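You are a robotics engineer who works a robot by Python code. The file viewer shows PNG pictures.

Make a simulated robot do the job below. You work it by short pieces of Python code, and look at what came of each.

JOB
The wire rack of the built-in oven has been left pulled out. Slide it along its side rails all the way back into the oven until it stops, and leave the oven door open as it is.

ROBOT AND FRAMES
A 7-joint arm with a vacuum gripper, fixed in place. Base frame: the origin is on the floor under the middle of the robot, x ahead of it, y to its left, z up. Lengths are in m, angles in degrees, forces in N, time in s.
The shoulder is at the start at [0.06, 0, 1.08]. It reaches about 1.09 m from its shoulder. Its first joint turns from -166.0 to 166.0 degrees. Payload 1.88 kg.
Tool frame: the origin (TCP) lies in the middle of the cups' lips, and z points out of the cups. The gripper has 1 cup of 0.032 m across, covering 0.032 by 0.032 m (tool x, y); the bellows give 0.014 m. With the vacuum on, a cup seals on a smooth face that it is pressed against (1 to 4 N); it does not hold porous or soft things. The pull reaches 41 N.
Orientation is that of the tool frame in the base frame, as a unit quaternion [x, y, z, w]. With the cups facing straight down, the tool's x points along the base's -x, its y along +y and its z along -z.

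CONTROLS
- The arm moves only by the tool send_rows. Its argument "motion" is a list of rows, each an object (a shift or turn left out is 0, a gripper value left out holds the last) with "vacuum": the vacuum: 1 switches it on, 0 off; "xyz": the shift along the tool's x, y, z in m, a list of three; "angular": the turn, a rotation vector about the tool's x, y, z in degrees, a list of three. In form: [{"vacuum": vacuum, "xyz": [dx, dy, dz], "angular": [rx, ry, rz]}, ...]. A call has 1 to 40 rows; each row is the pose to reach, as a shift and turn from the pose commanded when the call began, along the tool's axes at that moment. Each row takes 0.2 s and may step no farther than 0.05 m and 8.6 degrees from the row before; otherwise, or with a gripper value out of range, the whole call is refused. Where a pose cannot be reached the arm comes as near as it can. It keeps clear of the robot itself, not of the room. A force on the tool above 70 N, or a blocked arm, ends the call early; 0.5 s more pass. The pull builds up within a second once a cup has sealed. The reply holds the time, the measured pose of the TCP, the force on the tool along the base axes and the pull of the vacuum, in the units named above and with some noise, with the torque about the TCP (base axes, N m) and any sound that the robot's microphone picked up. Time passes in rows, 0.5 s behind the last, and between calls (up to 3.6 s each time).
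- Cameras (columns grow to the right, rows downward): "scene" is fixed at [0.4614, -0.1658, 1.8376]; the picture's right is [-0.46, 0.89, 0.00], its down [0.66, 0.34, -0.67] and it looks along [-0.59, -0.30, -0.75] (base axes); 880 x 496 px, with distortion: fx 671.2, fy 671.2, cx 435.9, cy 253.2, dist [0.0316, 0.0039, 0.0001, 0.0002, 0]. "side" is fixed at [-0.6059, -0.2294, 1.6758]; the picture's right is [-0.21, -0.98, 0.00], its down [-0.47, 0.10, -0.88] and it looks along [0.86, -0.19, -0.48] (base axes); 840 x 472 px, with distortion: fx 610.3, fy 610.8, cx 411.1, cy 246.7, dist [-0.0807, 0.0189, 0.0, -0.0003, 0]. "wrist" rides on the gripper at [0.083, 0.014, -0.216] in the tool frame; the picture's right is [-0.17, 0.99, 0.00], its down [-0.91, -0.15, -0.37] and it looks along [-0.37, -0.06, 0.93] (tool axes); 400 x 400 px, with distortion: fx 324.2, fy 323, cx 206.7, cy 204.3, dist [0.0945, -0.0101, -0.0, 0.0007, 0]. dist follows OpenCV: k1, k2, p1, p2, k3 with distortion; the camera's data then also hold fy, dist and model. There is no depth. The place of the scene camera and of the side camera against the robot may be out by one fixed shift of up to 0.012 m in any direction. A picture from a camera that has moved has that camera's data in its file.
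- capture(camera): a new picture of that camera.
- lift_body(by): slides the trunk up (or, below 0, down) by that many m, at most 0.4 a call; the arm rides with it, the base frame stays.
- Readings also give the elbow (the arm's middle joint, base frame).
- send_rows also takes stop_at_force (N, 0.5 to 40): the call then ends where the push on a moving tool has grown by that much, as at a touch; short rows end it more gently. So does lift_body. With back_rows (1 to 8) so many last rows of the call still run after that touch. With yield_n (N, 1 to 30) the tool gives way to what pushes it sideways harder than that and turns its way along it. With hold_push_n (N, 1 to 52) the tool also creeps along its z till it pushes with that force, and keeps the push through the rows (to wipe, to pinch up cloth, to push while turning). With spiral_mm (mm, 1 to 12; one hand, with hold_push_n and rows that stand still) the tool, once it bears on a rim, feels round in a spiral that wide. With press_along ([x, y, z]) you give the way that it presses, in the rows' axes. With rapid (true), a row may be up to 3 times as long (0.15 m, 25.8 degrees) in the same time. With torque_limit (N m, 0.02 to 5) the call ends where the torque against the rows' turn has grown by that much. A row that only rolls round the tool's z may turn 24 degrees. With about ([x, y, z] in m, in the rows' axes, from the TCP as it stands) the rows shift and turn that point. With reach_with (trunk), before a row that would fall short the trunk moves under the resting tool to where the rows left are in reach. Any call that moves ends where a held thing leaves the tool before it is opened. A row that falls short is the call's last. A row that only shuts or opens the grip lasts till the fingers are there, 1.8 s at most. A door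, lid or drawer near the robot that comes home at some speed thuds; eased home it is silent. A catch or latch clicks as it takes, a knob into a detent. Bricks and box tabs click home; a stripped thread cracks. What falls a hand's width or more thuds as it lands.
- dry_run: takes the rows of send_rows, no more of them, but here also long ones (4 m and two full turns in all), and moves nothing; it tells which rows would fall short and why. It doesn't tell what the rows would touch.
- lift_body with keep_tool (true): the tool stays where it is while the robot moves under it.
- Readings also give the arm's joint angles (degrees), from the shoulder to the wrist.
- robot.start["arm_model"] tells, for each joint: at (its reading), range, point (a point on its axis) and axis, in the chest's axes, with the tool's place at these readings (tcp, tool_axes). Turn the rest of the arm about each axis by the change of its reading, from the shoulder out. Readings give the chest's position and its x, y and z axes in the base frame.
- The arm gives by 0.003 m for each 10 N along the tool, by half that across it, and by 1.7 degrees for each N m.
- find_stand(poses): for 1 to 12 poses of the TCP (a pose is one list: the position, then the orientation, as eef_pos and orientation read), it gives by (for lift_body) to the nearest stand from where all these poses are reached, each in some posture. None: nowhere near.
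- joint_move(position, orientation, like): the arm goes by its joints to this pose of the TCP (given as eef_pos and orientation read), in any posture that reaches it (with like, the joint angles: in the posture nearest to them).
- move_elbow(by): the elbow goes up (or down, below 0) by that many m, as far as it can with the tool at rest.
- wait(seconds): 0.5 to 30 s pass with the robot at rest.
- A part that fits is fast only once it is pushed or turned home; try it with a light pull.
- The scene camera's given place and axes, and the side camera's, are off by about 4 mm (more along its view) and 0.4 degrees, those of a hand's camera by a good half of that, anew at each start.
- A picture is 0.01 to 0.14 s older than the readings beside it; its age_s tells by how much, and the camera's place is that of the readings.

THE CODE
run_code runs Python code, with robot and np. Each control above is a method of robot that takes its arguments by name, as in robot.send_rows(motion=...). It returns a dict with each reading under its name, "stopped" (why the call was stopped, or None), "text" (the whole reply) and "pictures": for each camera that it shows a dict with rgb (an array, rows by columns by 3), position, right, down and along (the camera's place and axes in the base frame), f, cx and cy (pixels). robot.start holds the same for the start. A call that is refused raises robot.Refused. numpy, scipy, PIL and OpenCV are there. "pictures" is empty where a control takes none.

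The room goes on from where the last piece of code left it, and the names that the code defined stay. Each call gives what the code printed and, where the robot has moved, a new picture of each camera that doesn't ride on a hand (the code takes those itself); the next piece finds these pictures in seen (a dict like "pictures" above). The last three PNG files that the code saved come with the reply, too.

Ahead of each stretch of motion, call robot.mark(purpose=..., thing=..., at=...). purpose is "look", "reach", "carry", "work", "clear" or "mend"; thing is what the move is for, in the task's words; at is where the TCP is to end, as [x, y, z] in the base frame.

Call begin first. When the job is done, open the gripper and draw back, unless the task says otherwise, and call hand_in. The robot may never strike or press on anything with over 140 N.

Request:
begin()

```text
The code runs in /workdir/runs/start0.
clock: 0.0
eef_pos: [-0.0818, -0.3815, 1.3181]
orientation: [0.001, 1.0, 0.0, 0.001]
ft_force: [0.7, -1.2, 0.4]
ft_torque: [0.01, -0.02, -0.04]
pull: 0.1
joint angles: [108.9, 5.5, -8.5, 76.6, -50.5, 134.8, -159.2]
elbow: [0.043, -0.0476, 1.4788]
trunk travel left (down, up): [-0.523, 0.067]
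chest position: [-0.007, -0.0001, 1.0801]
chest axes: [[1.0, -0.0004, 0.0066], [0.0004, 1.0, 0.0001], [-0.0066, -0.0001, 1.0]]
at 0 s; pictures: scene, side
```

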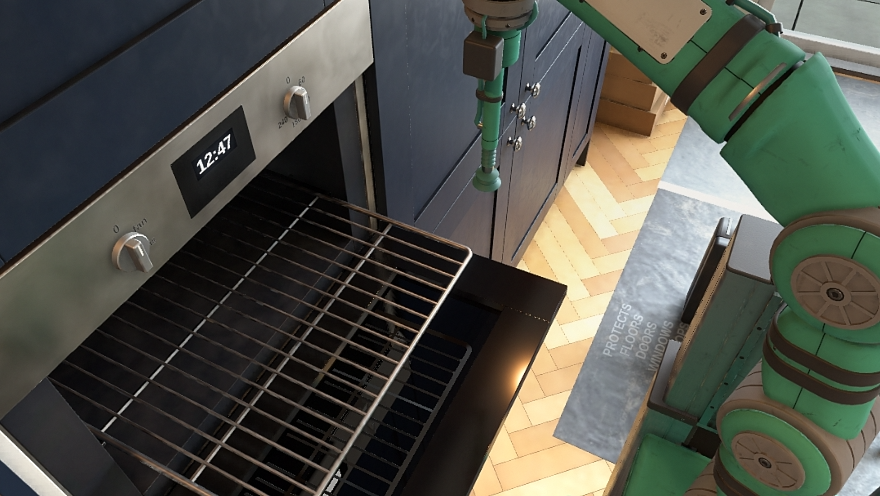

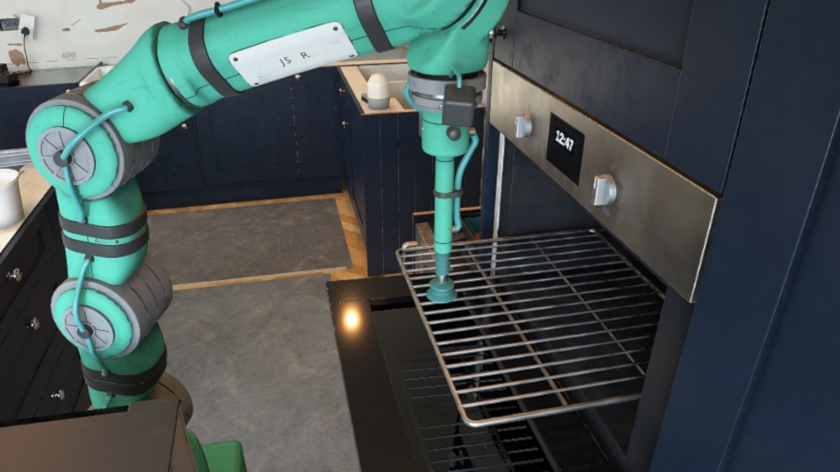

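```python
import cv2, json
from PIL import Image
s=robot.start
print(s.keys())
print(s['arm_model'])
P={}
for c in ['scene','side','wrist']:
    r=robot.capture(camera=c)
    p=r['pictures'][c]; P[c]=p
    print(c,{k:v for k,v in p.items() if k!='rgb'})
    im=Image.fromarray(p['rgb']); im=im.resize((im.width*2,im.height*2),Image.LANCZOS); im.save(c+'0.png')
```

```text
dict_keys(['stopped', 'text', 'clock', 'eef_pos', 'orientation', 'ft_force', 'ft_torque', 'pull', 'joint angles', 'elbow', 'trunk travel left (down, up)', 'chest position', 'chest axes', 'pictures', 'arm_model'])
{'at': [108.94, 5.49, -8.46, 76.63, -50.5, 134.83, -159.19], 'range': [[-164.0, 164.0], [-84.0, 118.0], [-26.0, 95.0], [2.0, 147.0], [-164.0, 164.0], [-164.0, 164.0], [-172.0, 172.0]], 'point': [[0.066, 0.0001, -0.174], [0.0672, 0.0002, -0.001], [0.0623, -0.0178, 0.1964], [0.0542, -0.0454, 0.3965], [0.0201, -0.1459, 0.4691], [-0.0604, -0.382, 0.5428], [-0.0612, -0.3821, 0.4728]], 'axis': [[-0.0066, -0.0001, -1.0], [0.9458, -0.3246, -0.0062], [0.9458, -0.3246, -0.0062], [0.9458, -0.3246, -0.0062], [-0.3096, -0.9076, 0.2834], [0.3008, -0.8106, -0.5025], [-0.0115, -0.0015, -0.9999]], 'slides': [False, False, False, False, False, False, False], 'tcp': [-0.0639, -0.3825, 0.2368], 'tool_axes': [[-0.9999, 0.0012, 0.0115], [0.0012, 1.0, -0.0015], [-0.0115, -0.0015, -0.9999]]}
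scene {'position': array([ 0.4614, -0.1658,  1.8376]), 'right': array([-0.4574,  0.8893,  0.    ]), 'down': array([ 0.6636,  0.3413, -0.6657]), 'along': array([-0.5919, -0.3045, -0.7463]), 'f': 671.2, 'cx': 435.9, 'cy': 253.2, 'fy': 671.2, 'dist': array([0.0316, 0.0039, 0.0001, 0.0002, 0.    ]), 'model': 'radial', 'age_s': 0.026}
side {'position': array([-0.6059, -0.2294,  1.6758]), 'right': array([-0.2132, -0.977 ,  0.    ]), 'down': array([-0.4697,  0.1025, -0.8768]), 'along': array([ 0.8567, -0.187 , -0.4808]), 'f': 610.3, 'cx': 411.1, 'cy': 246.7, 'fy': 610.8, 'dist': array([-0.0807,  0.0189,  0.    , -0.0003,  0.    ]), 'model': 'radial', 'age_s': 0.044}
wrist {'position': array([-0.1643, -0.3679,  1.5325]), 'right': array([ 1.663e-01,  9.861e-01, -4.000e-04]), 'down': array([ 0.9141, -0.1541,  0.3751]), 'along': array([ 0.3698, -0.0628, -0.927 ]), 'f': 324.2, 'cx': 206.7, 'cy': 204.3, 'fy': 323.0, 'dist': array([ 0.0945, -0.0101, -0.    ,  0.0007,  0.    ]), 'model': 'radial', 'age_s': 0.043}
at 0 s; pictures: scene0.png, side0.png, wrist0.png
```

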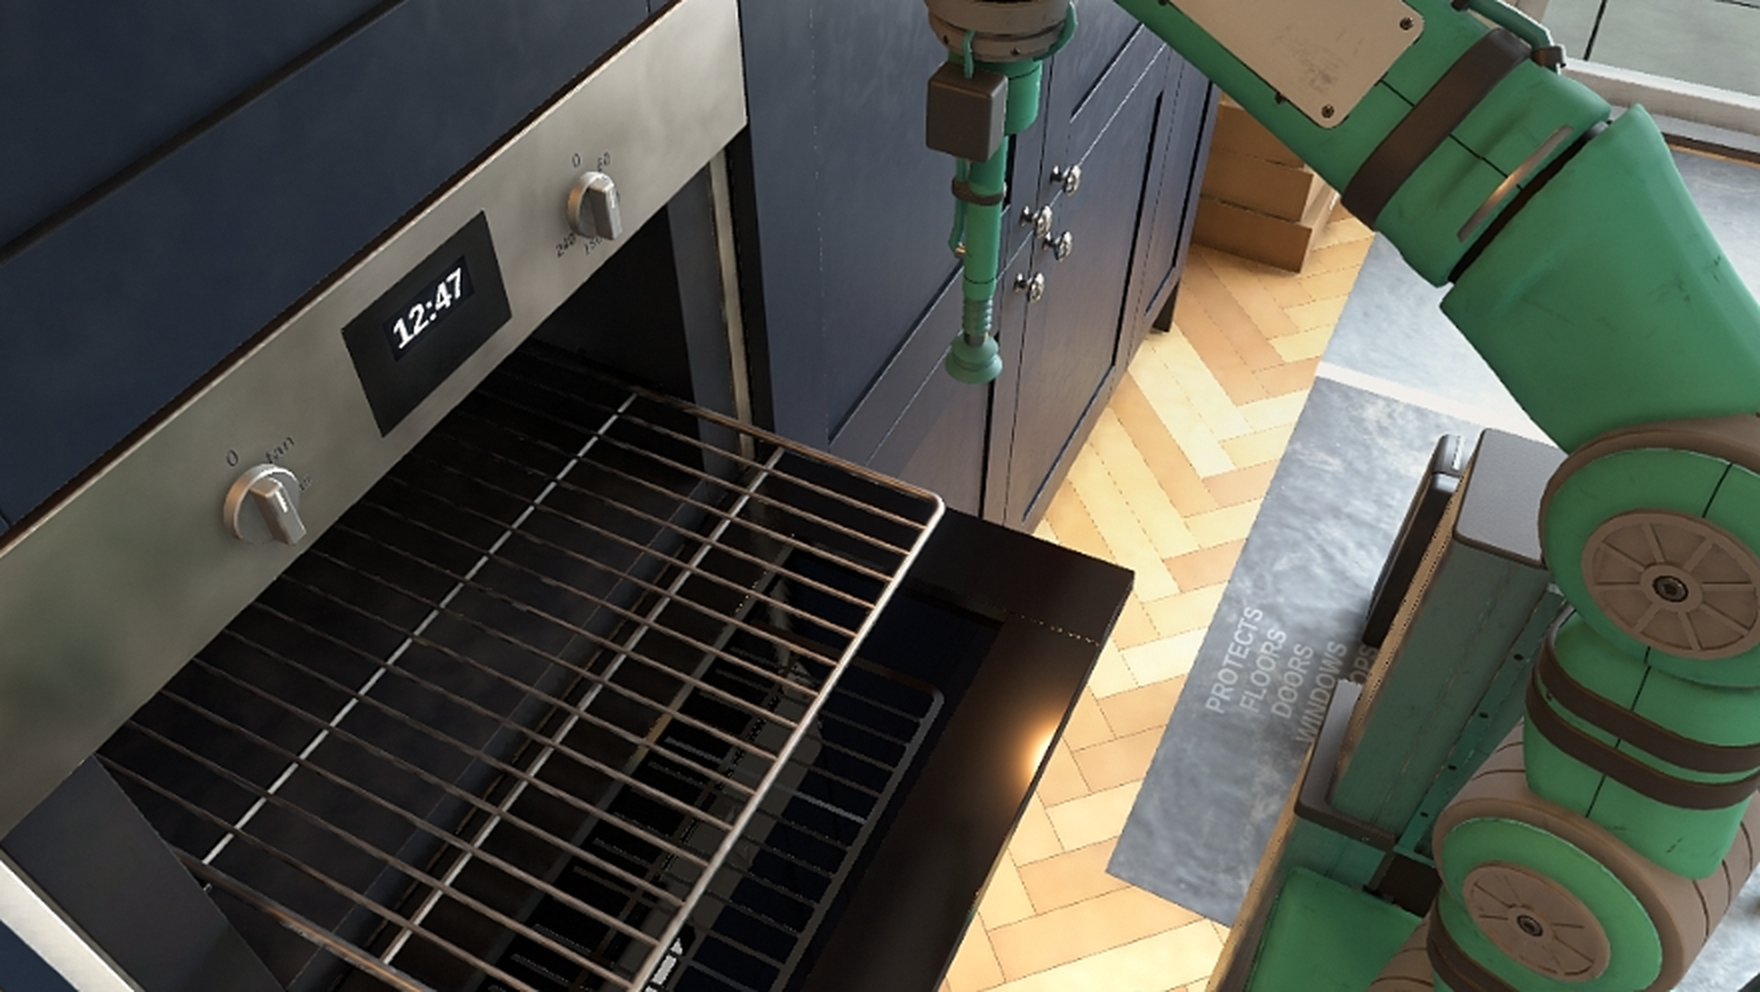

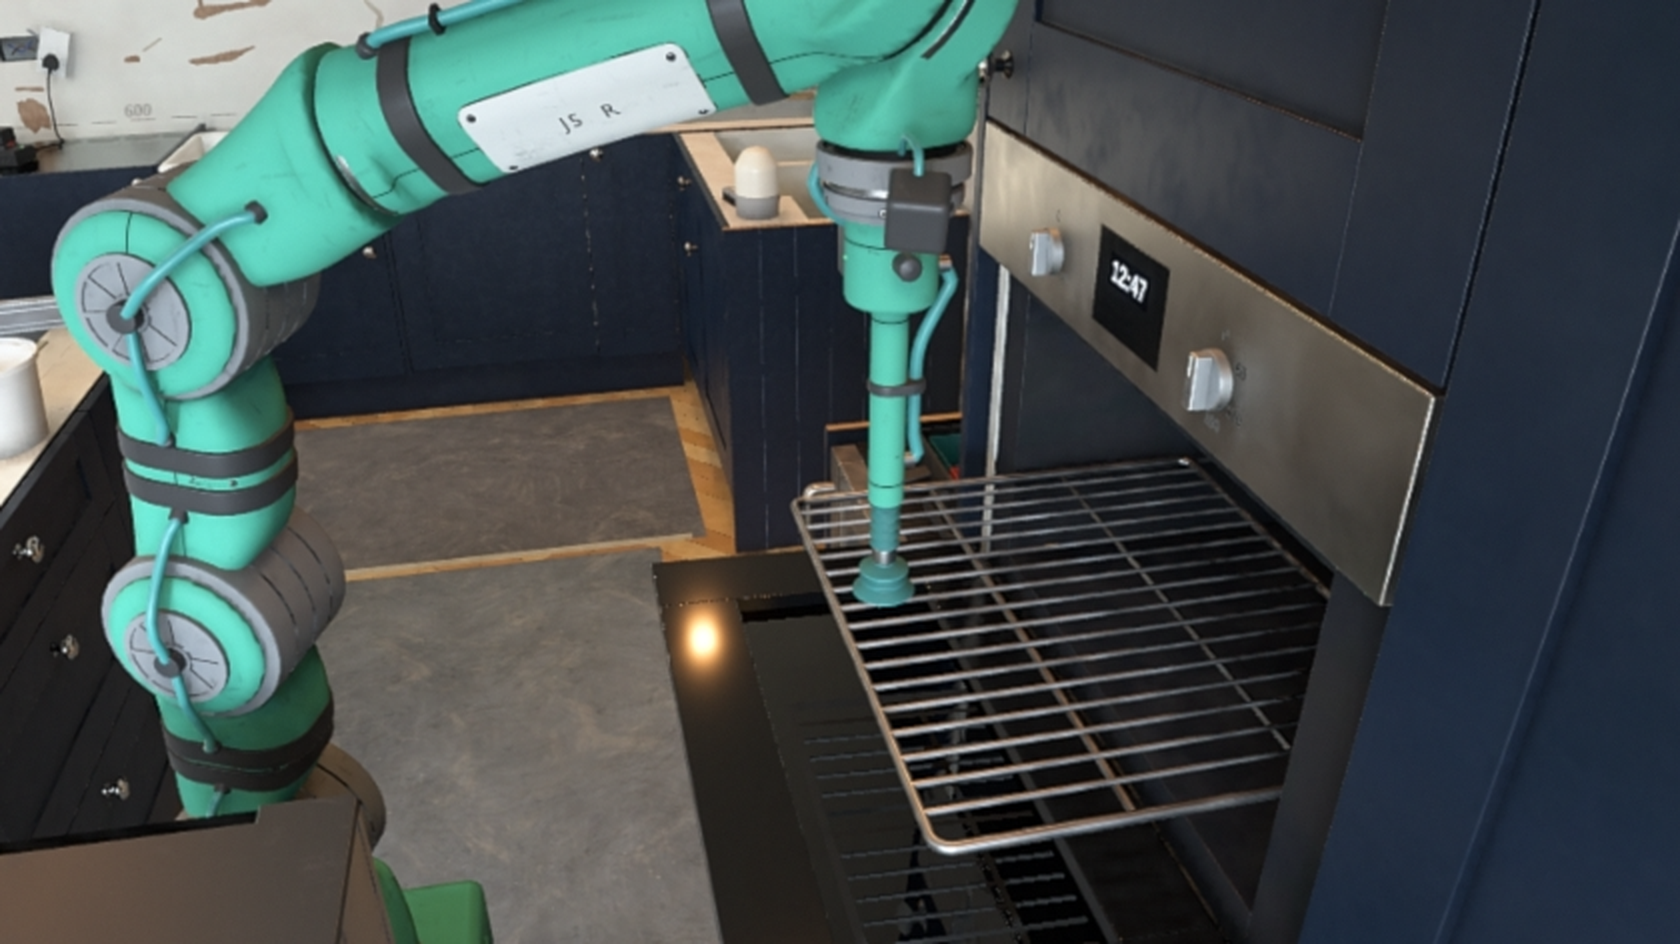

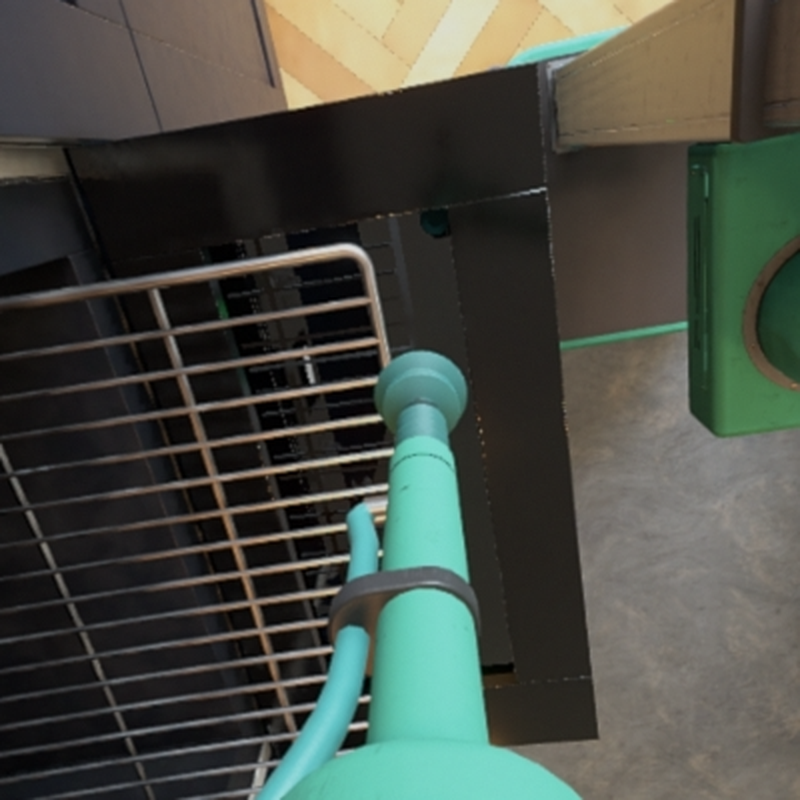

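```python
def ray(p,uv):
    K=np.array([[p['f'],0,p['cx']],[0,p.get('fy',p['f']),p['cy']],[0,0,1]])
    n=cv2.undistortPoints(np.array([[uv]],float),K,np.array(p['dist'],float))[0,0]
    d=p['right']*n[0]+p['down']*n[1]+p['along']
    return np.array(p['position']),d/np.linalg.norm(d)
def proj(p,X):
    X=np.atleast_2d(X)-p['position']
    c=np.stack([X@p['right'],X@p['down'],X@p['along']],1)
    K=np.array([[p['f'],0,p['cx']],[0,p.get('fy',p['f']),p['cy']],[0,0,1]])
    return cv2.projectPoints(c,np.zeros(3),np.zeros(3),K,np.array(p['dist'],float))[0][:,0]
def tri(obs):
    A=np.zeros((3,3));b=np.zeros(3);R=[]
    for p,uv in obs:
        o,d=ray(p,uv);M=np.eye(3)-np.outer(d,d);A+=M;b+=M@o;R.append((o,M))
    X=np.linalg.solve(A,b)
    return X,[round(float(np.linalg.norm(M@(X-o))),4) for o,M in R]
def onplane(p,uv,ax,val):
    o,d=ray(p,uv);return o+d*(val-o[ax])/d[ax]
h=lambda u,v:((u+.5)/2-.5,(v+.5)/2-.5)
np.set_printoptions(precision=4,suppress=True)
S,D,W=P['scene'],P['side'],P['wrist']
print('tcp',proj(S,s['eef_pos'])*2,proj(D,s['eef_pos'])*2,proj(W,s['eef_pos'])*2)
print('rack near corner',tri([(S,h(940,502)),(D,h(938,846)),(W,h(360,254))]))
print('crossbar1 end',tri([(S,h(782,447)),(D,h(1134,812)),(W,h(154,286))]))
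print('door corner -x',tri([(S,h(1133,571)),(W,h(541,63))]))
print('door corner +x',tri([(D,h(653,563)),(W,h(598,738))]))
print('panel bottom -x',tri([(S,h(747,123)),(D,h(1384,604))]))
print('knob -x',tri([(S,h(608,212)),(D,h(1195,380))]))
print('knob +x',tri([(S,h(280,512)),(D,h(1037,252))]))
print('disp',tri([(S,h(484,210)),(D,h(1169,268))]),tri([(S,h(512,316)),(D,h(1157,372))]),tri([(S,h(342,329)),(D,h(1102,225))]),tri([(S,h(383,437)),(D,h(1093,318))]))
def crop(p,box,k,name,gain=1.0,gamma=1.0):
    a=p['rgb'][box[1]:box[3],box[0]:box[2]].astype(float)/255
    a=np.clip((a*gain)**gamma,0,1)
    Image.fromarray((a*255).astype(np.uint8)).resize(((box[2]-box[0])*k,(box[3]-box[1])*k),Image.BICUBIC).save(name)
crop(D,(380,180,720,472),5,'a.png',gamma=0.6)
crop(S,(0,100,500,496),3,'b.png',gamma=0.6)
```

```text
tcp [[969.9784 353.4251]] [[891.4264 590.8943]] [[414.5118 400.4237]]
rack near corner (array([-0.1099, -0.4074,  1.1517]), [0.0017, 0.0021, 0.0028])
crossbar1 end (array([-0.1091, -0.5314,  1.1496]), [0.0026, 0.0035, 0.0042])
door corner -x (array([-0.1957, -0.2814,  1.0509]), [0.0017, 0.0017])
door corner +x (array([ 0.3886, -0.2825,  1.0611]), [0.0013, 0.0013])
panel bottom -x (array([-0.1914, -0.596 ,  1.348 ]), [0.0029, 0.0029])
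knob -x (array([-0.0184, -0.5776,  1.3942]), [0.002, 0.002])
knob +x (array([ 0.231 , -0.5772,  1.3945]), [0.0008, 0.0008])
disp (array([ 0.0555, -0.5923,  1.4373]), [0.0014, 0.0014]) (array([ 0.0546, -0.5932,  1.368 ]), [0.0013, 0.0013]) (array([ 0.1564, -0.5928,  1.4361]), [0.0006, 0.0006]) (array([ 0.1568, -0.5933,  1.3675]), [0.0011, 0.0011])
at 0 s; pictures: a.png, b.png
```

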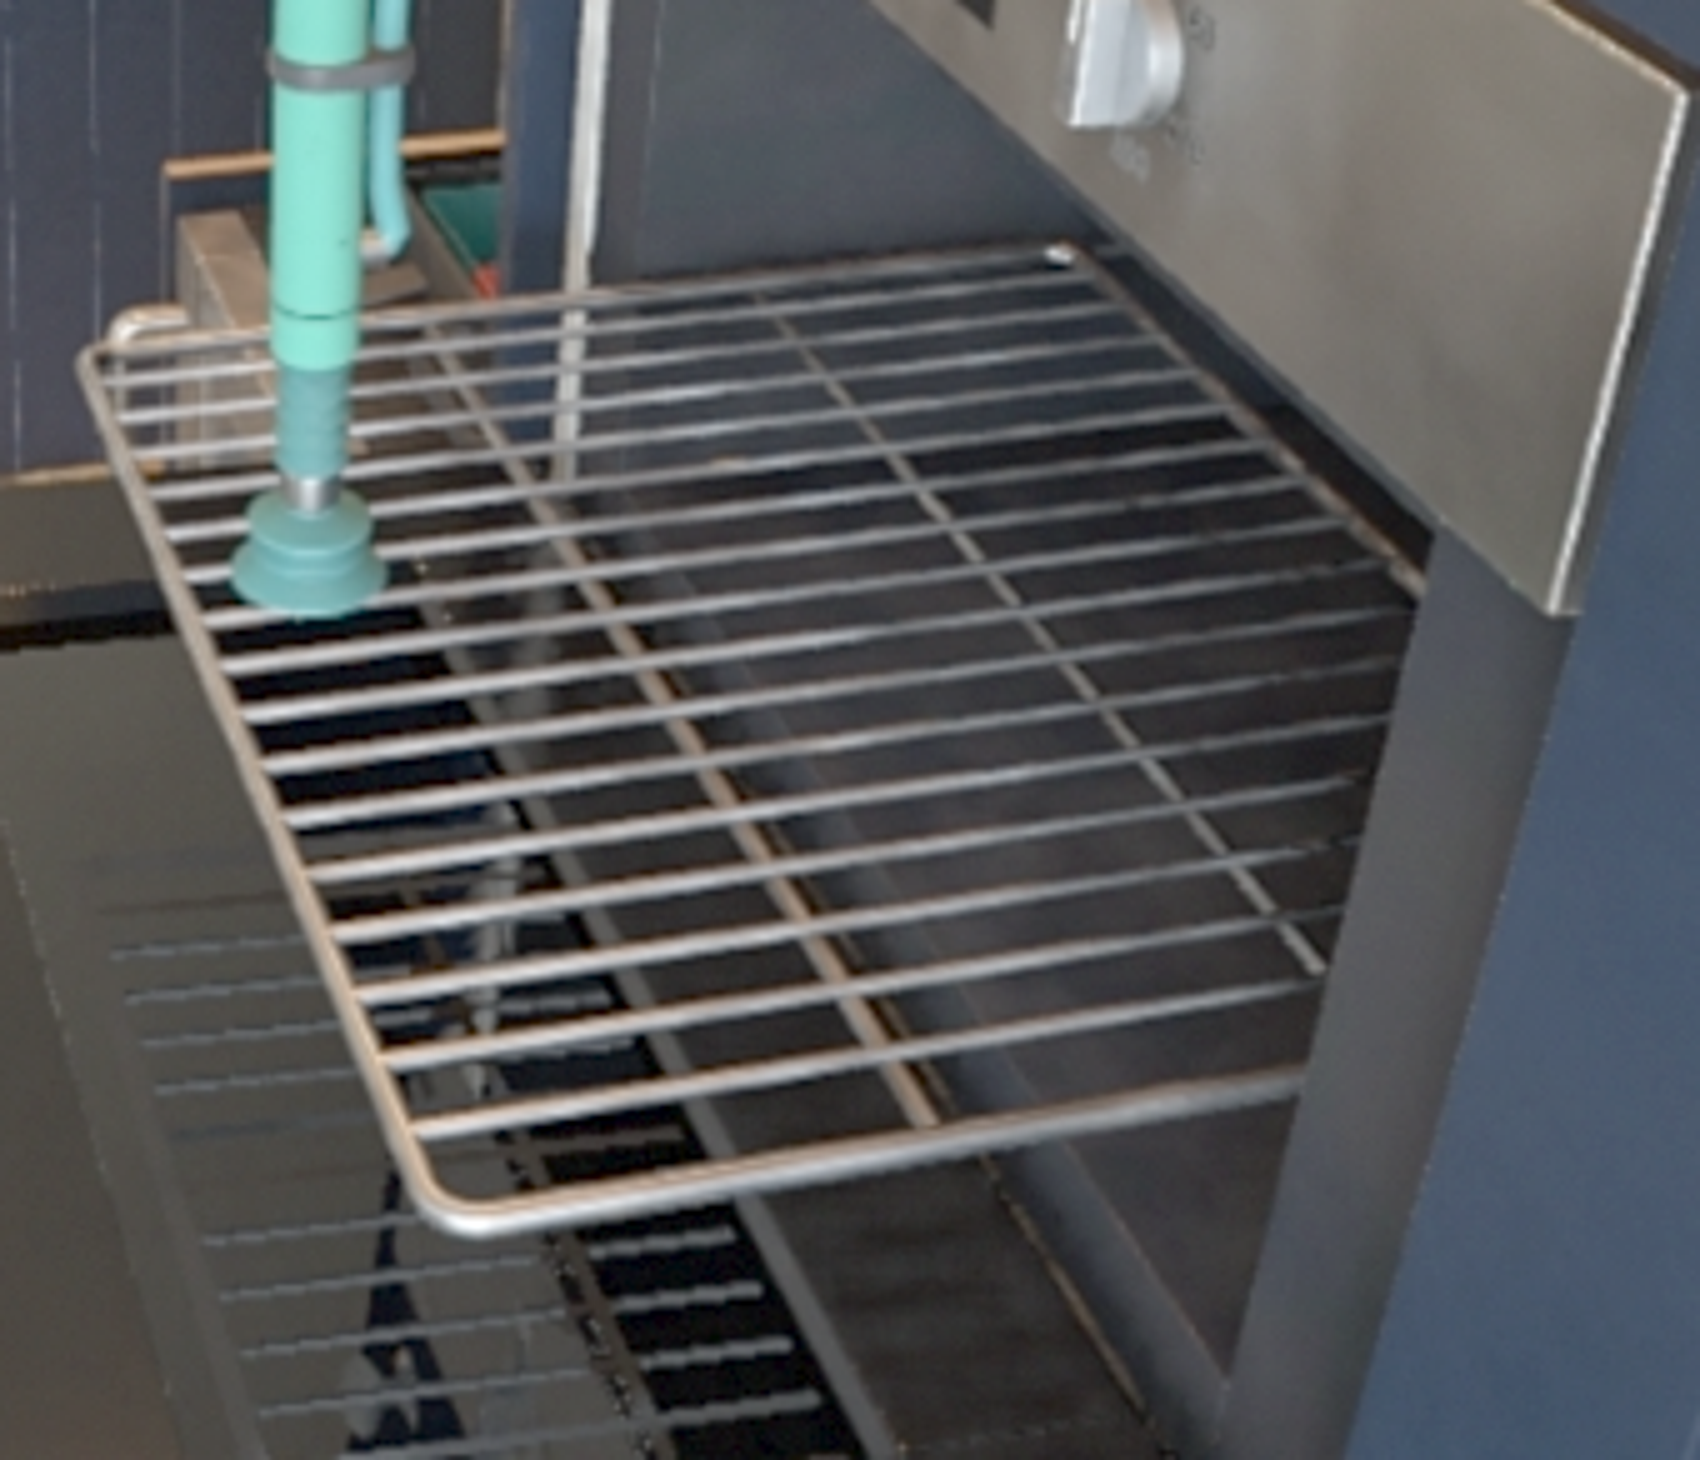

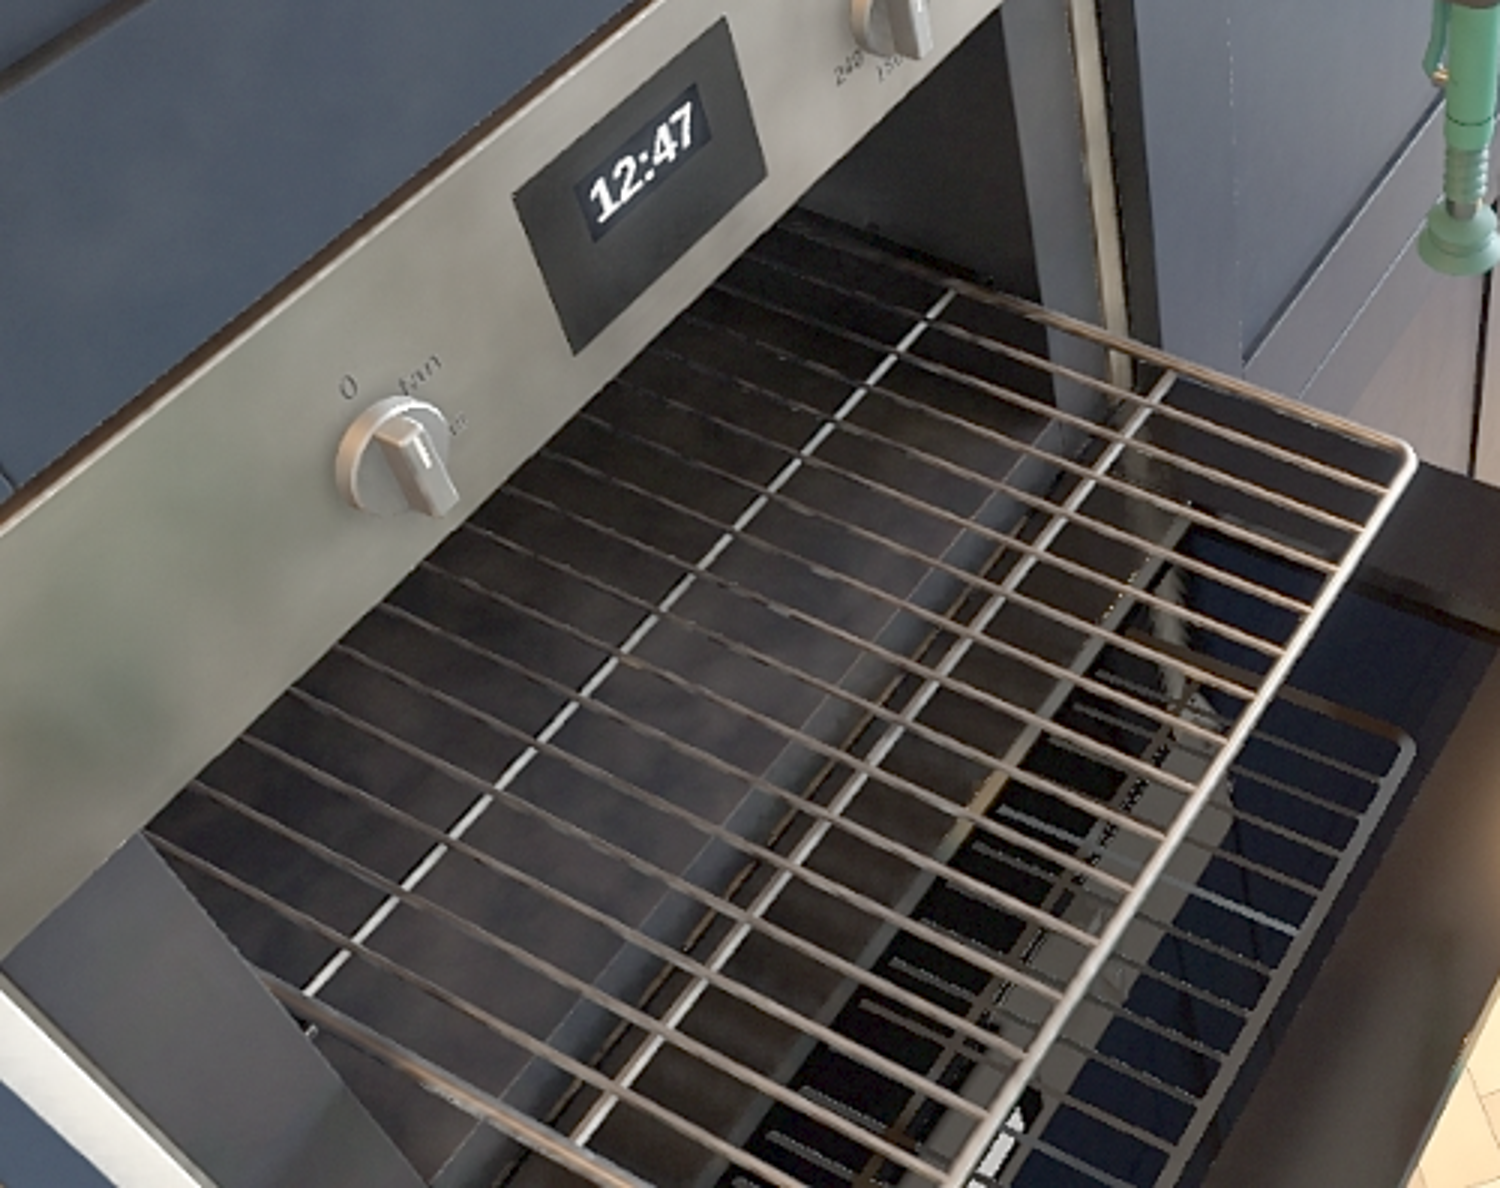

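```python
from scipy.spatial.transform import Rotation as Rot
tcp0=np.array(s['eef_pos']);R0=Rot.from_quat(s['orientation'])
def avg(c,n=6):
    ps=[robot.capture(camera=c)['pictures'][c] for _ in range(n)]
    p=dict(ps[-1]);p['rgb']=np.mean([q['rgb'] for q in ps],0).astype(np.uint8);return p
S,D,W=avg('scene'),avg('side'),avg('wrist')
def tile(p,X,pts,half=24,k=12,gamma=0.8):
    c=np.round(proj(p,X)[0]).astype(int)
    img=np.pad(p['rgb'],((100,100),(100,100),(0,0)))
    a=img[c[1]-half+100:c[1]+half+100,c[0]-half+100:c[0]+half+100]
    a=((a/255.)**gamma*255).astype(np.uint8)
    a=cv2.resize(a,None,fx=k,fy=k,interpolation=cv2.INTER_CUBIC)
    for uv in proj(p,pts):
        q=(uv-(c-half)+.5)*k-.5
        cv2.circle(a,(int(q[0]),int(q[1])),2,(255,0,0),-1)
    print('origin',c-half)
    return a
th=np.linspace(0,2*np.pi,36)
ring=tcp0+R0.apply(np.stack([.016*np.cos(th),.016*np.sin(th),0*th],1))
Image.fromarray(np.hstack([tile(p,tcp0,ring,half=28,k=10) for p in (S,D,W)])).save('a.png')
```

```text
origin [457 149]
origin [418 267]
origin [179 172]
at 0 s; pictures: a.png
```

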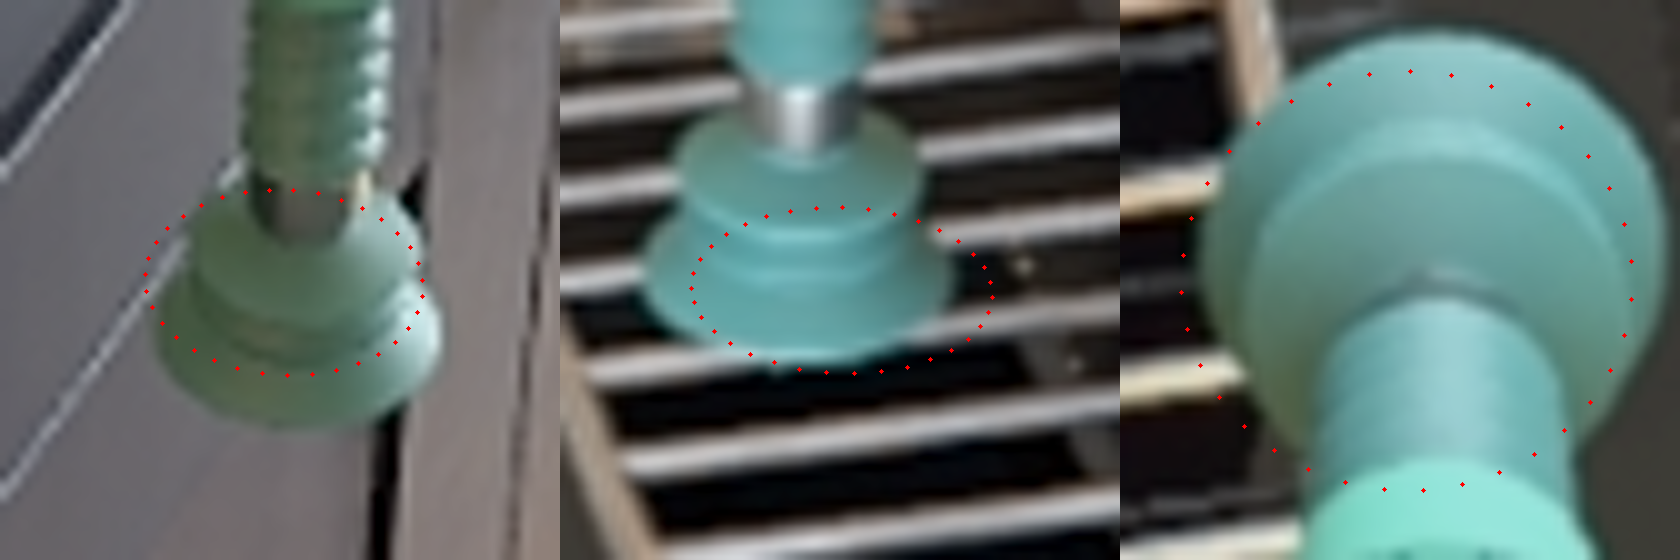

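```python
uS=proj(S,tcp0)[0]+[1.4,5.0];uD=proj(D,tcp0)[0]+[-4.3,-1.5];uW=proj(W,tcp0)[0]+[2.6,-3.2]
X,e=tri([(S,uS),(D,uD)]);off=tcp0-X;print('offset',off,e)
def fix(p,uv):
    p=dict(p);o,d=ray(p,uv);v=tcp0-o;p['position']=o+(v-(v@d)*d);print(p['position']-o);return p
S2,D2,W2=fix(S,uS),fix(D,uD),fix(W,uW)
a5=lambda u,v:(380+(u+.5)/5-.5,180+(v+.5)/5-.5)
b3=lambda u,v:((u+.5)/3-.5,100+(v+.5)/3-.5)
print('corner',tri([(S2,h(940,502)),(D2,h(938,846)),(W2,h(360,254))]),tri([(S2,h(940,502)),(D2,h(938,846))]))
print('crossbar1 end',tri([(S2,h(782,447)),(D2,h(1134,812)),(W2,h(154,286))]))
print('wire1 front',tri([(S2,b3(1393,495)),(D2,a5(403,1133))]))
print('wire5 front',tri([(S2,b3(1291,657)),(D2,a5(298,876))]))
print('wire9 front',tri([(S2,b3(1173,843)),(D2,a5(211,672))]))
print('wire13 front',tri([(S2,b3(1033,1062)),(D2,a5(142,498))]))
for nm,uv in [('far front',a5(88,355)),('far rear',a5(1068,247)),('rear mid',a5(1300,475))]:
    print(nm,onplane(D2,uv,2,1.155))
print('panel',tri([(S2,h(747,123)),(D2,h(1384,604))]))
def quat(tilt,roll=0,yaw=0):
    # tilt: degrees from straight down toward -y
    return (Rot.from_euler('z',yaw,degrees=True)*Rot.from_euler('x',-tilt,degrees=True)*Rot.from_quat([0,1,0,0])*Rot.from_euler('z',roll,degrees=True))
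for t in (30,45,55,65,75,85):
    q=quat(t);print(t,q.apply([0,0,1]))
    print(robot.find_stand(poses=[[0.106,y,1.155]+list(q.as_quat()) for y in (-0.37,-0.45,-0.55,-0.68)])['text'])
```

```text
offset [-0.0055 -0.0038  0.0014] [0.0006, 0.0006]
[-0.0028 -0.0033  0.0042]
[-0.002  -0.0042 -0.0012]
[ 0.0018 -0.0022  0.0008]
corner (array([-0.1118, -0.4104,  1.1541]), [0.0004, 0.0006, 0.0007]) (array([-0.1124, -0.4105,  1.1539]), [0.0002, 0.0002])
crossbar1 end (array([-0.1109, -0.5342,  1.1517]), [0.0007, 0.0018, 0.0023])
wire1 front (array([-0.0852, -0.4072,  1.1551]), [0.0011, 0.0011])
wire5 front (array([ 0.0152, -0.4069,  1.1548]), [0.0014, 0.0014])
wire9 front (array([ 0.1149, -0.4066,  1.1532]), [0.001, 0.001])
wire13 front (array([ 0.2161, -0.4071,  1.1523]), [0.0012, 0.0012])
far front [ 0.3092 -0.4089  1.155 ]
far rear [ 0.3125 -0.7857  1.155 ]
rear mid [ 0.1438 -0.7842  1.155 ]
panel (array([-0.1958, -0.5993,  1.3497]), [0.0012, 0.0012])
30 [ 0.    -0.5   -0.866]
by: None
45 [ 0.     -0.7071 -0.7071]
by: None
55 [ 0.     -0.8192 -0.5736]
by: None
65 [ 0.     -0.9063 -0.4226]
by: None
75 [ 0.     -0.9659 -0.2588]
by: None
85 [ 0.     -0.9962 -0.0872]
by: None
at 0 s; pictures: scene, side
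```

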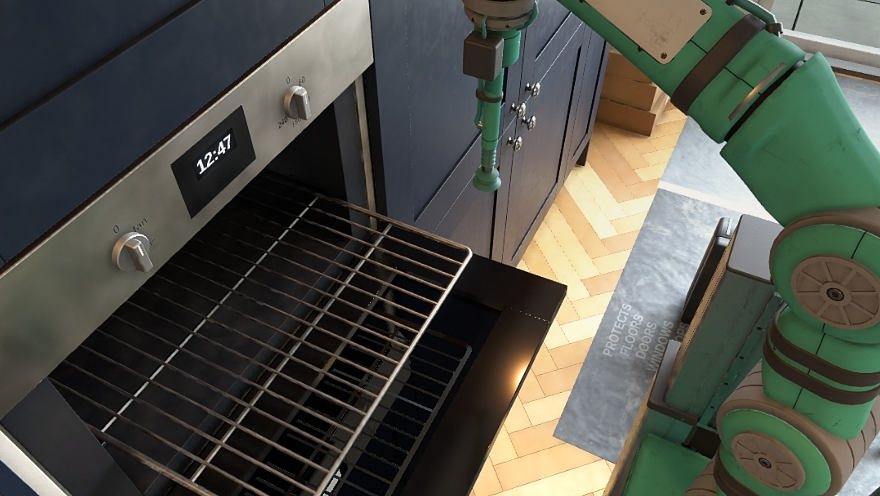

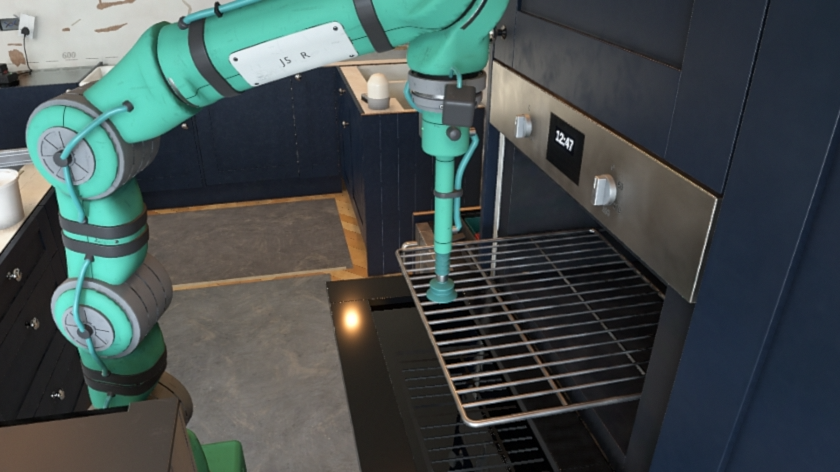

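```python
from scipy.optimize import least_squares
M=s['arm_model'];q_at=np.array(M['at']);rng=np.array(M['range']);pts=np.array(M['point']);axs=np.array(M['axis']);axs/=np.linalg.norm(axs,axis=1)[:,None]
Cp=np.array(s['chest position']);CR=np.array(s['chest axes']).T
def fk(q,dz=0):
    R=np.eye(3);t=np.zeros(3);J=[]
    for i in range(7):
        J.append(R@pts[i]+t)
        Ri=Rot.from_rotvec(axs[i]*np.radians(q[i]-q_at[i])).as_matrix()
        t=R@(pts[i]-Ri@pts[i])+t;R=R@Ri
    p=R@np.array(M['tcp'])+t;Rt=R@np.array(M['tool_axes']).T
    c=Cp+[0,0,dz]
    return CR@p+c,CR@Rt,np.array(J)@CR.T+c
print(fk(q_at))
def ik(p,R,q0,dz=0,w=1e-4):
    Rm=R.as_matrix()
    def f(q):
        a,b,_=fk(q,dz)
        return np.r_[a-p,0.2*Rot.from_matrix(b@Rm.T).as_rotvec(),w*np.radians(q-q0)]
    r=least_squares(f,np.clip(q0,rng[:,0]+.01,rng[:,1]-.01),bounds=(rng[:,0],rng[:,1]),x_scale=50,max_nfev=100)
    return r.x,np.linalg.norm(r.fun[:6])
for t in (0,15,30,45,60,75):
    out=[]
    for y in (-0.37,-0.41,-0.45,-0.5,-0.55,-0.6,-0.68):
        out.append((y,robot.find_stand(poses=[[0.102,y,1.155]+list(quat(t).as_quat())])['text']))
    print(t,out)
```

```text
(array([-0.0726, -0.3826,  1.3164]), array([[-1.    ,  0.0016, -0.0049],
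       [ 0.0016,  1.    , -0.0014],
       [ 0.0049, -0.0014, -1.    ]]), array([[ 0.0601, -0.    ,  0.9065],
       [ 0.0602,  0.0001,  1.0795],
       [ 0.054 , -0.0179,  1.2769],
       [ 0.0446, -0.0456,  1.477 ],
       [ 0.0099, -0.1461,  1.5493],
       [-0.0711, -0.3821,  1.6225],
       [-0.0715, -0.3822,  1.5525]]))
0 [(-0.37, 'by: 0.0'), (-0.41, 'by: 0.0'), (-0.45, 'by: 0.0'), (-0.5, 'by: 0.0'), (-0.55, 'by: 0.0'), (-0.6, 'by: 0.0'), (-0.68, 'by: None')]
15 [(-0.37, 'by: 0.0'), (-0.41, 'by: 0.0'), (-0.45, 'by: 0.0'), (-0.5, 'by: 0.0'), (-0.55, 'by: 0.0'), (-0.6, 'by: 0.0'), (-0.68, 'by: 0.0')]
30 [(-0.37, 'by: 0.0'), (-0.41, 'by: 0.0'), (-0.45, 'by: 0.0'), (-0.5, 'by: 0.0'), (-0.55, 'by: 0.0'), (-0.6, 'by: 0.0'), (-0.68, 'by: 0.0')]
45 [(-0.37, 'by: -0.4'), (-0.41, 'by: -0.3'), (-0.45, 'by: 0.0'), (-0.5, 'by: 0.0'), (-0.55, 'by: 0.0'), (-0.6, 'by: 0.0'), (-0.68, 'by: 0.0')]
60 [(-0.37, 'by: -0.5'), (-0.41, 'by: -0.5'), (-0.45, 'by: -0.4'), (-0.5, 'by: 0.0'), (-0.55, 'by: 0.0'), (-0.6, 'by: 0.0'), (-0.68, 'by: 0.0')]
75 [(-0.37, 'by: None'), (-0.41, 'by: None'), (-0.45, 'by: -0.5'), (-0.5, 'by: 0.0'), (-0.55, 'by: 0.0'), (-0.6, 'by: 0.0'), (-0.68, 'by: 0.0')]
at 0 s; pictures: scene, side
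```

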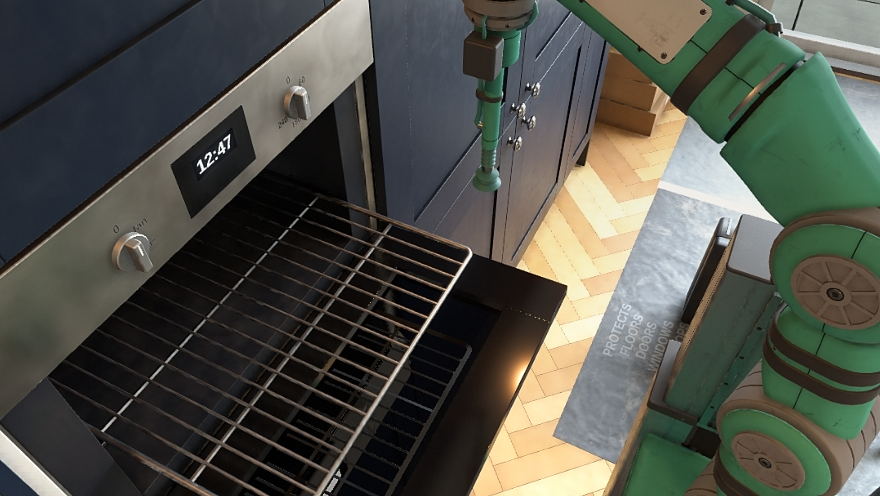

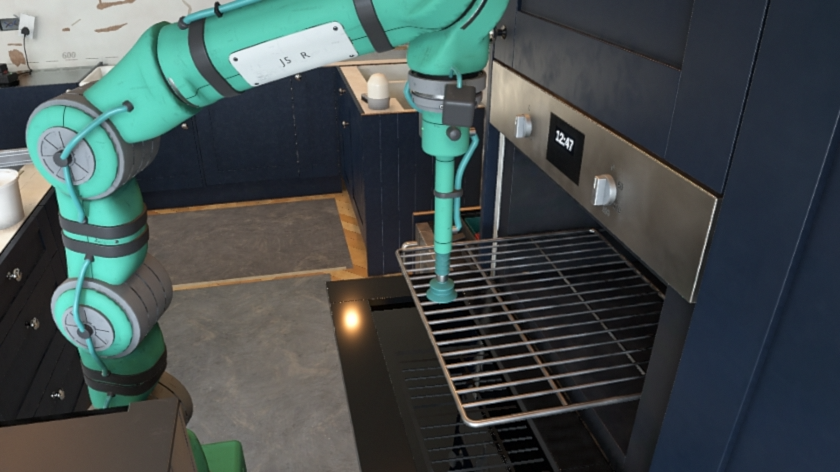

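```python
from scipy.spatial.transform import Slerp
def rows_from(p0,Ra,poses):
    return [dict(xyz=[float(v) for v in Ra.inv().apply(np.array(p)-p0)],angular=[float(v) for v in (Ra.inv()*R).as_rotvec(degrees=True)],vacuum=0) for p,R in poses]
def aim(tilt,yaw,roll=0):
    d=quat(tilt,0,yaw).apply([0,0,1]);z=R0.apply([0,0,1]);ax=np.cross(z,d);an=np.arccos(z@d)
    return Rot.from_rotvec(ax/np.linalg.norm(ax)*an)*R0*Rot.from_euler('z',roll,degrees=True)
def seg(pa,Ra,pb,Rb,n):
    sl=Slerp([0,1],Rot.concatenate([Ra,Rb]))
    return [(np.array(pa)+(np.array(pb)-pa)*u,sl(u)) for u in np.linspace(0,1,n+1)[1:]]
for tilt,yaw,roll in [(35,0,0),(40,0,0),(50,-20,0),(55,-25,0),(60,-30,0),(70,-35,0),(60,40,0)]:
    Rb=aim(tilt,yaw,roll)
    path=seg(tcp0,R0,[0.10,-0.385,1.152],Rb,10)+seg(np.array([0.10,-0.385,1.152]),Rb,[0.10,-0.70,1.152],Rb,6)
    print('==',tilt,yaw,roll,Rb.apply([0,0,1]))
    print(robot.dry_run(motion=rows_from(tcp0,R0,path))['text'])
    q=q_at.copy()
    for i,(p,R) in enumerate(path):
        q,e=ik(p,R,q)
        if i in (4,9,12,15): print(i,q.round(0),round(e,4),'elbow',fk(q)[2][3].round(2))
```

```text
== 35 0 0 [ 0.     -0.5736 -0.8192]
every row is in reach
4 [ 100.  -23.   10.  100.  -24.   91. -127.] 0.0 elbow [0.07 0.08 1.46]
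9 [ 79. -46.  26. 118. -23.  56. -90.] 0.0 elbow [0.03 0.17 1.42]
12 [ 84. -19.  24. 100. -18.  47. -93.] 0.0 elbow [0.06 0.01 1.46]
15 [ 86.   8.  15.  78. -17.  50. -97.] 0.0 elbow [ 0.07 -0.14  1.44]
== 40 0 0 [ 0.     -0.6428 -0.766 ]
would fall short: row 10 (row 10: the arm would meet the robot's body; short by 0.009 m and 1.0 degrees; another posture of the arm reaches the last pose; with reach_with the robot looks for a place from which the rows are in reach)
4 [ 100.  -26.   12.  100.  -22.   88. -126.] 0.0 elbow [0.08 0.09 1.46]
9 [ 78. -52.  31. 119. -24.  50. -86.] 0.0 elbow [0.02 0.19 1.4 ]
12 [ 83. -24.  27. 103. -18.  39. -89.] 0.0 elbow [0.06 0.03 1.46]
15 [ 85.   3.  19.  82. -16.  41. -93.] 0.0 elbow [ 0.07 -0.12  1.45]
== 50 -20 0 [-0.262  -0.7198 -0.6428]
would fall short: row 7, 8, 9, 10, 11, 12, 13, 14, 15, 16 (row 7: the arm would meet the robot's body; short by 0.004 m and 1.0 degrees; another posture of the arm reaches the last pose; with reach_with the robot looks for a place from which the rows are in reach)
4 [  92.  -29.   12.  104.  -32.   82. -114.] 0.0 elbow [0.06 0.12 1.45]
9 [ 54. -49.  31. 123. -69.  64. -48.] 0.0 elbow [-0.04  0.14  1.41]
12 [ 70. -25.  30. 107. -64.  45. -47.] 0.0 elbow [0.05 0.02 1.45]
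15 [ 76.   2.  22.  86. -59.  41. -55.] 0.0 elbow [ 0.09 -0.12  1.44]
== 55 -25 0 [-0.3462 -0.7424 -0.5736]
would fall short: row 7, 8, 9, 10, 11, 12, 13, 14, 15, 16 (row 7: the arm would meet the robot's body; short by 0.019 m and 4.0 degrees; another posture of the arm reaches the last pose; with reach_with the robot looks for a place from which the rows are in reach)
4 [  88.  -31.   13.  106.  -36.   81. -109.] 0.0 elbow [0.06 0.13 1.45]
9 [ 47. -47.  31. 125. -80.  72. -40.] 0.0 elbow [-0.05  0.12  1.42]
12 [ 65. -24.  31. 107. -78.  51. -38.] 0.0 elbow [0.05 0.01 1.45]
15 [ 73.   2.  23.  88. -74.  45. -43.] 0.0 elbow [ 0.1  -0.12  1.44]
== 60 -30 0 [-0.433 -0.75  -0.5  ]
would fall short: row 6, 7, 8, 9, 10, 11, 12, 13, 14, 15, 16 (row 6: the arm would meet the robot's body; short by 0.011 m and 3.0 degrees; another posture of the arm reaches the last pose; with reach_with the robot looks for a place from which the rows are in reach)
4 [  84.  -31.   12.  107.  -41.   80. -103.] 0.0 elbow [0.05 0.13 1.45]
9 [ 42. -42.  32. 125. -89.  81. -36.] 0.0 elbow [-0.04  0.09  1.43]
12 [ 61. -20.  30. 109. -89.  59. -31.] 0.0 elbow [ 0.06 -0.    1.45]
15 [ 70.   5.  22.  89. -86.  51. -36.] 0.0 elbow [ 0.11 -0.13  1.44]
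== 70 -35 0 [-0.539  -0.7698 -0.342 ]
would fall short: row 5, 6, 7, 8, 9, 10, 11, 12, 13, 14, 15, 16 (row 5: the arm would meet the robot's body; short by 0.003 m and 1.0 degrees; another posture of the arm reaches the last pose; with reach_with the robot looks for a place from which the rows are in reach)
4 [ 78. -33.  14. 109. -49.  79. -95.] 0.0 elbow [0.03 0.14 1.45]
9 [  36.  -36.   33.  127. -102.   93.  -30.] 0.0 elbow [-0.01  0.05  1.44]
12 [  56.  -16.   31.  111. -105.   72.  -24.] 0.0 elbow [ 0.08 -0.03  1.45]
15 [  66.    7.   25.   90. -105.   63.  -26.] 0.0 elbow [ 0.13 -0.15  1.42]
== 60 40 0 [ 0.5567 -0.6634 -0.5   ]
every row is in reach
4 [ 119.  -23.   12.  102.   -0.   95. -151.] 0.0 elbow [0.1  0.07 1.46]
9 [ 126.  -60.   53.  114.   40.   82. -172.] 0.0 elbow [0.15 0.12 1.38]
12 [ 111.  -32.   50.   95.   52.   63. -166.] 0.0 elbow [0.06 0.   1.42]
15 [ 105.   -1.   38.   76.   54.   58. -160.] 0.0 elbow [ 0.02 -0.14  1.41]
at 0 s; pictures: scene, side
```

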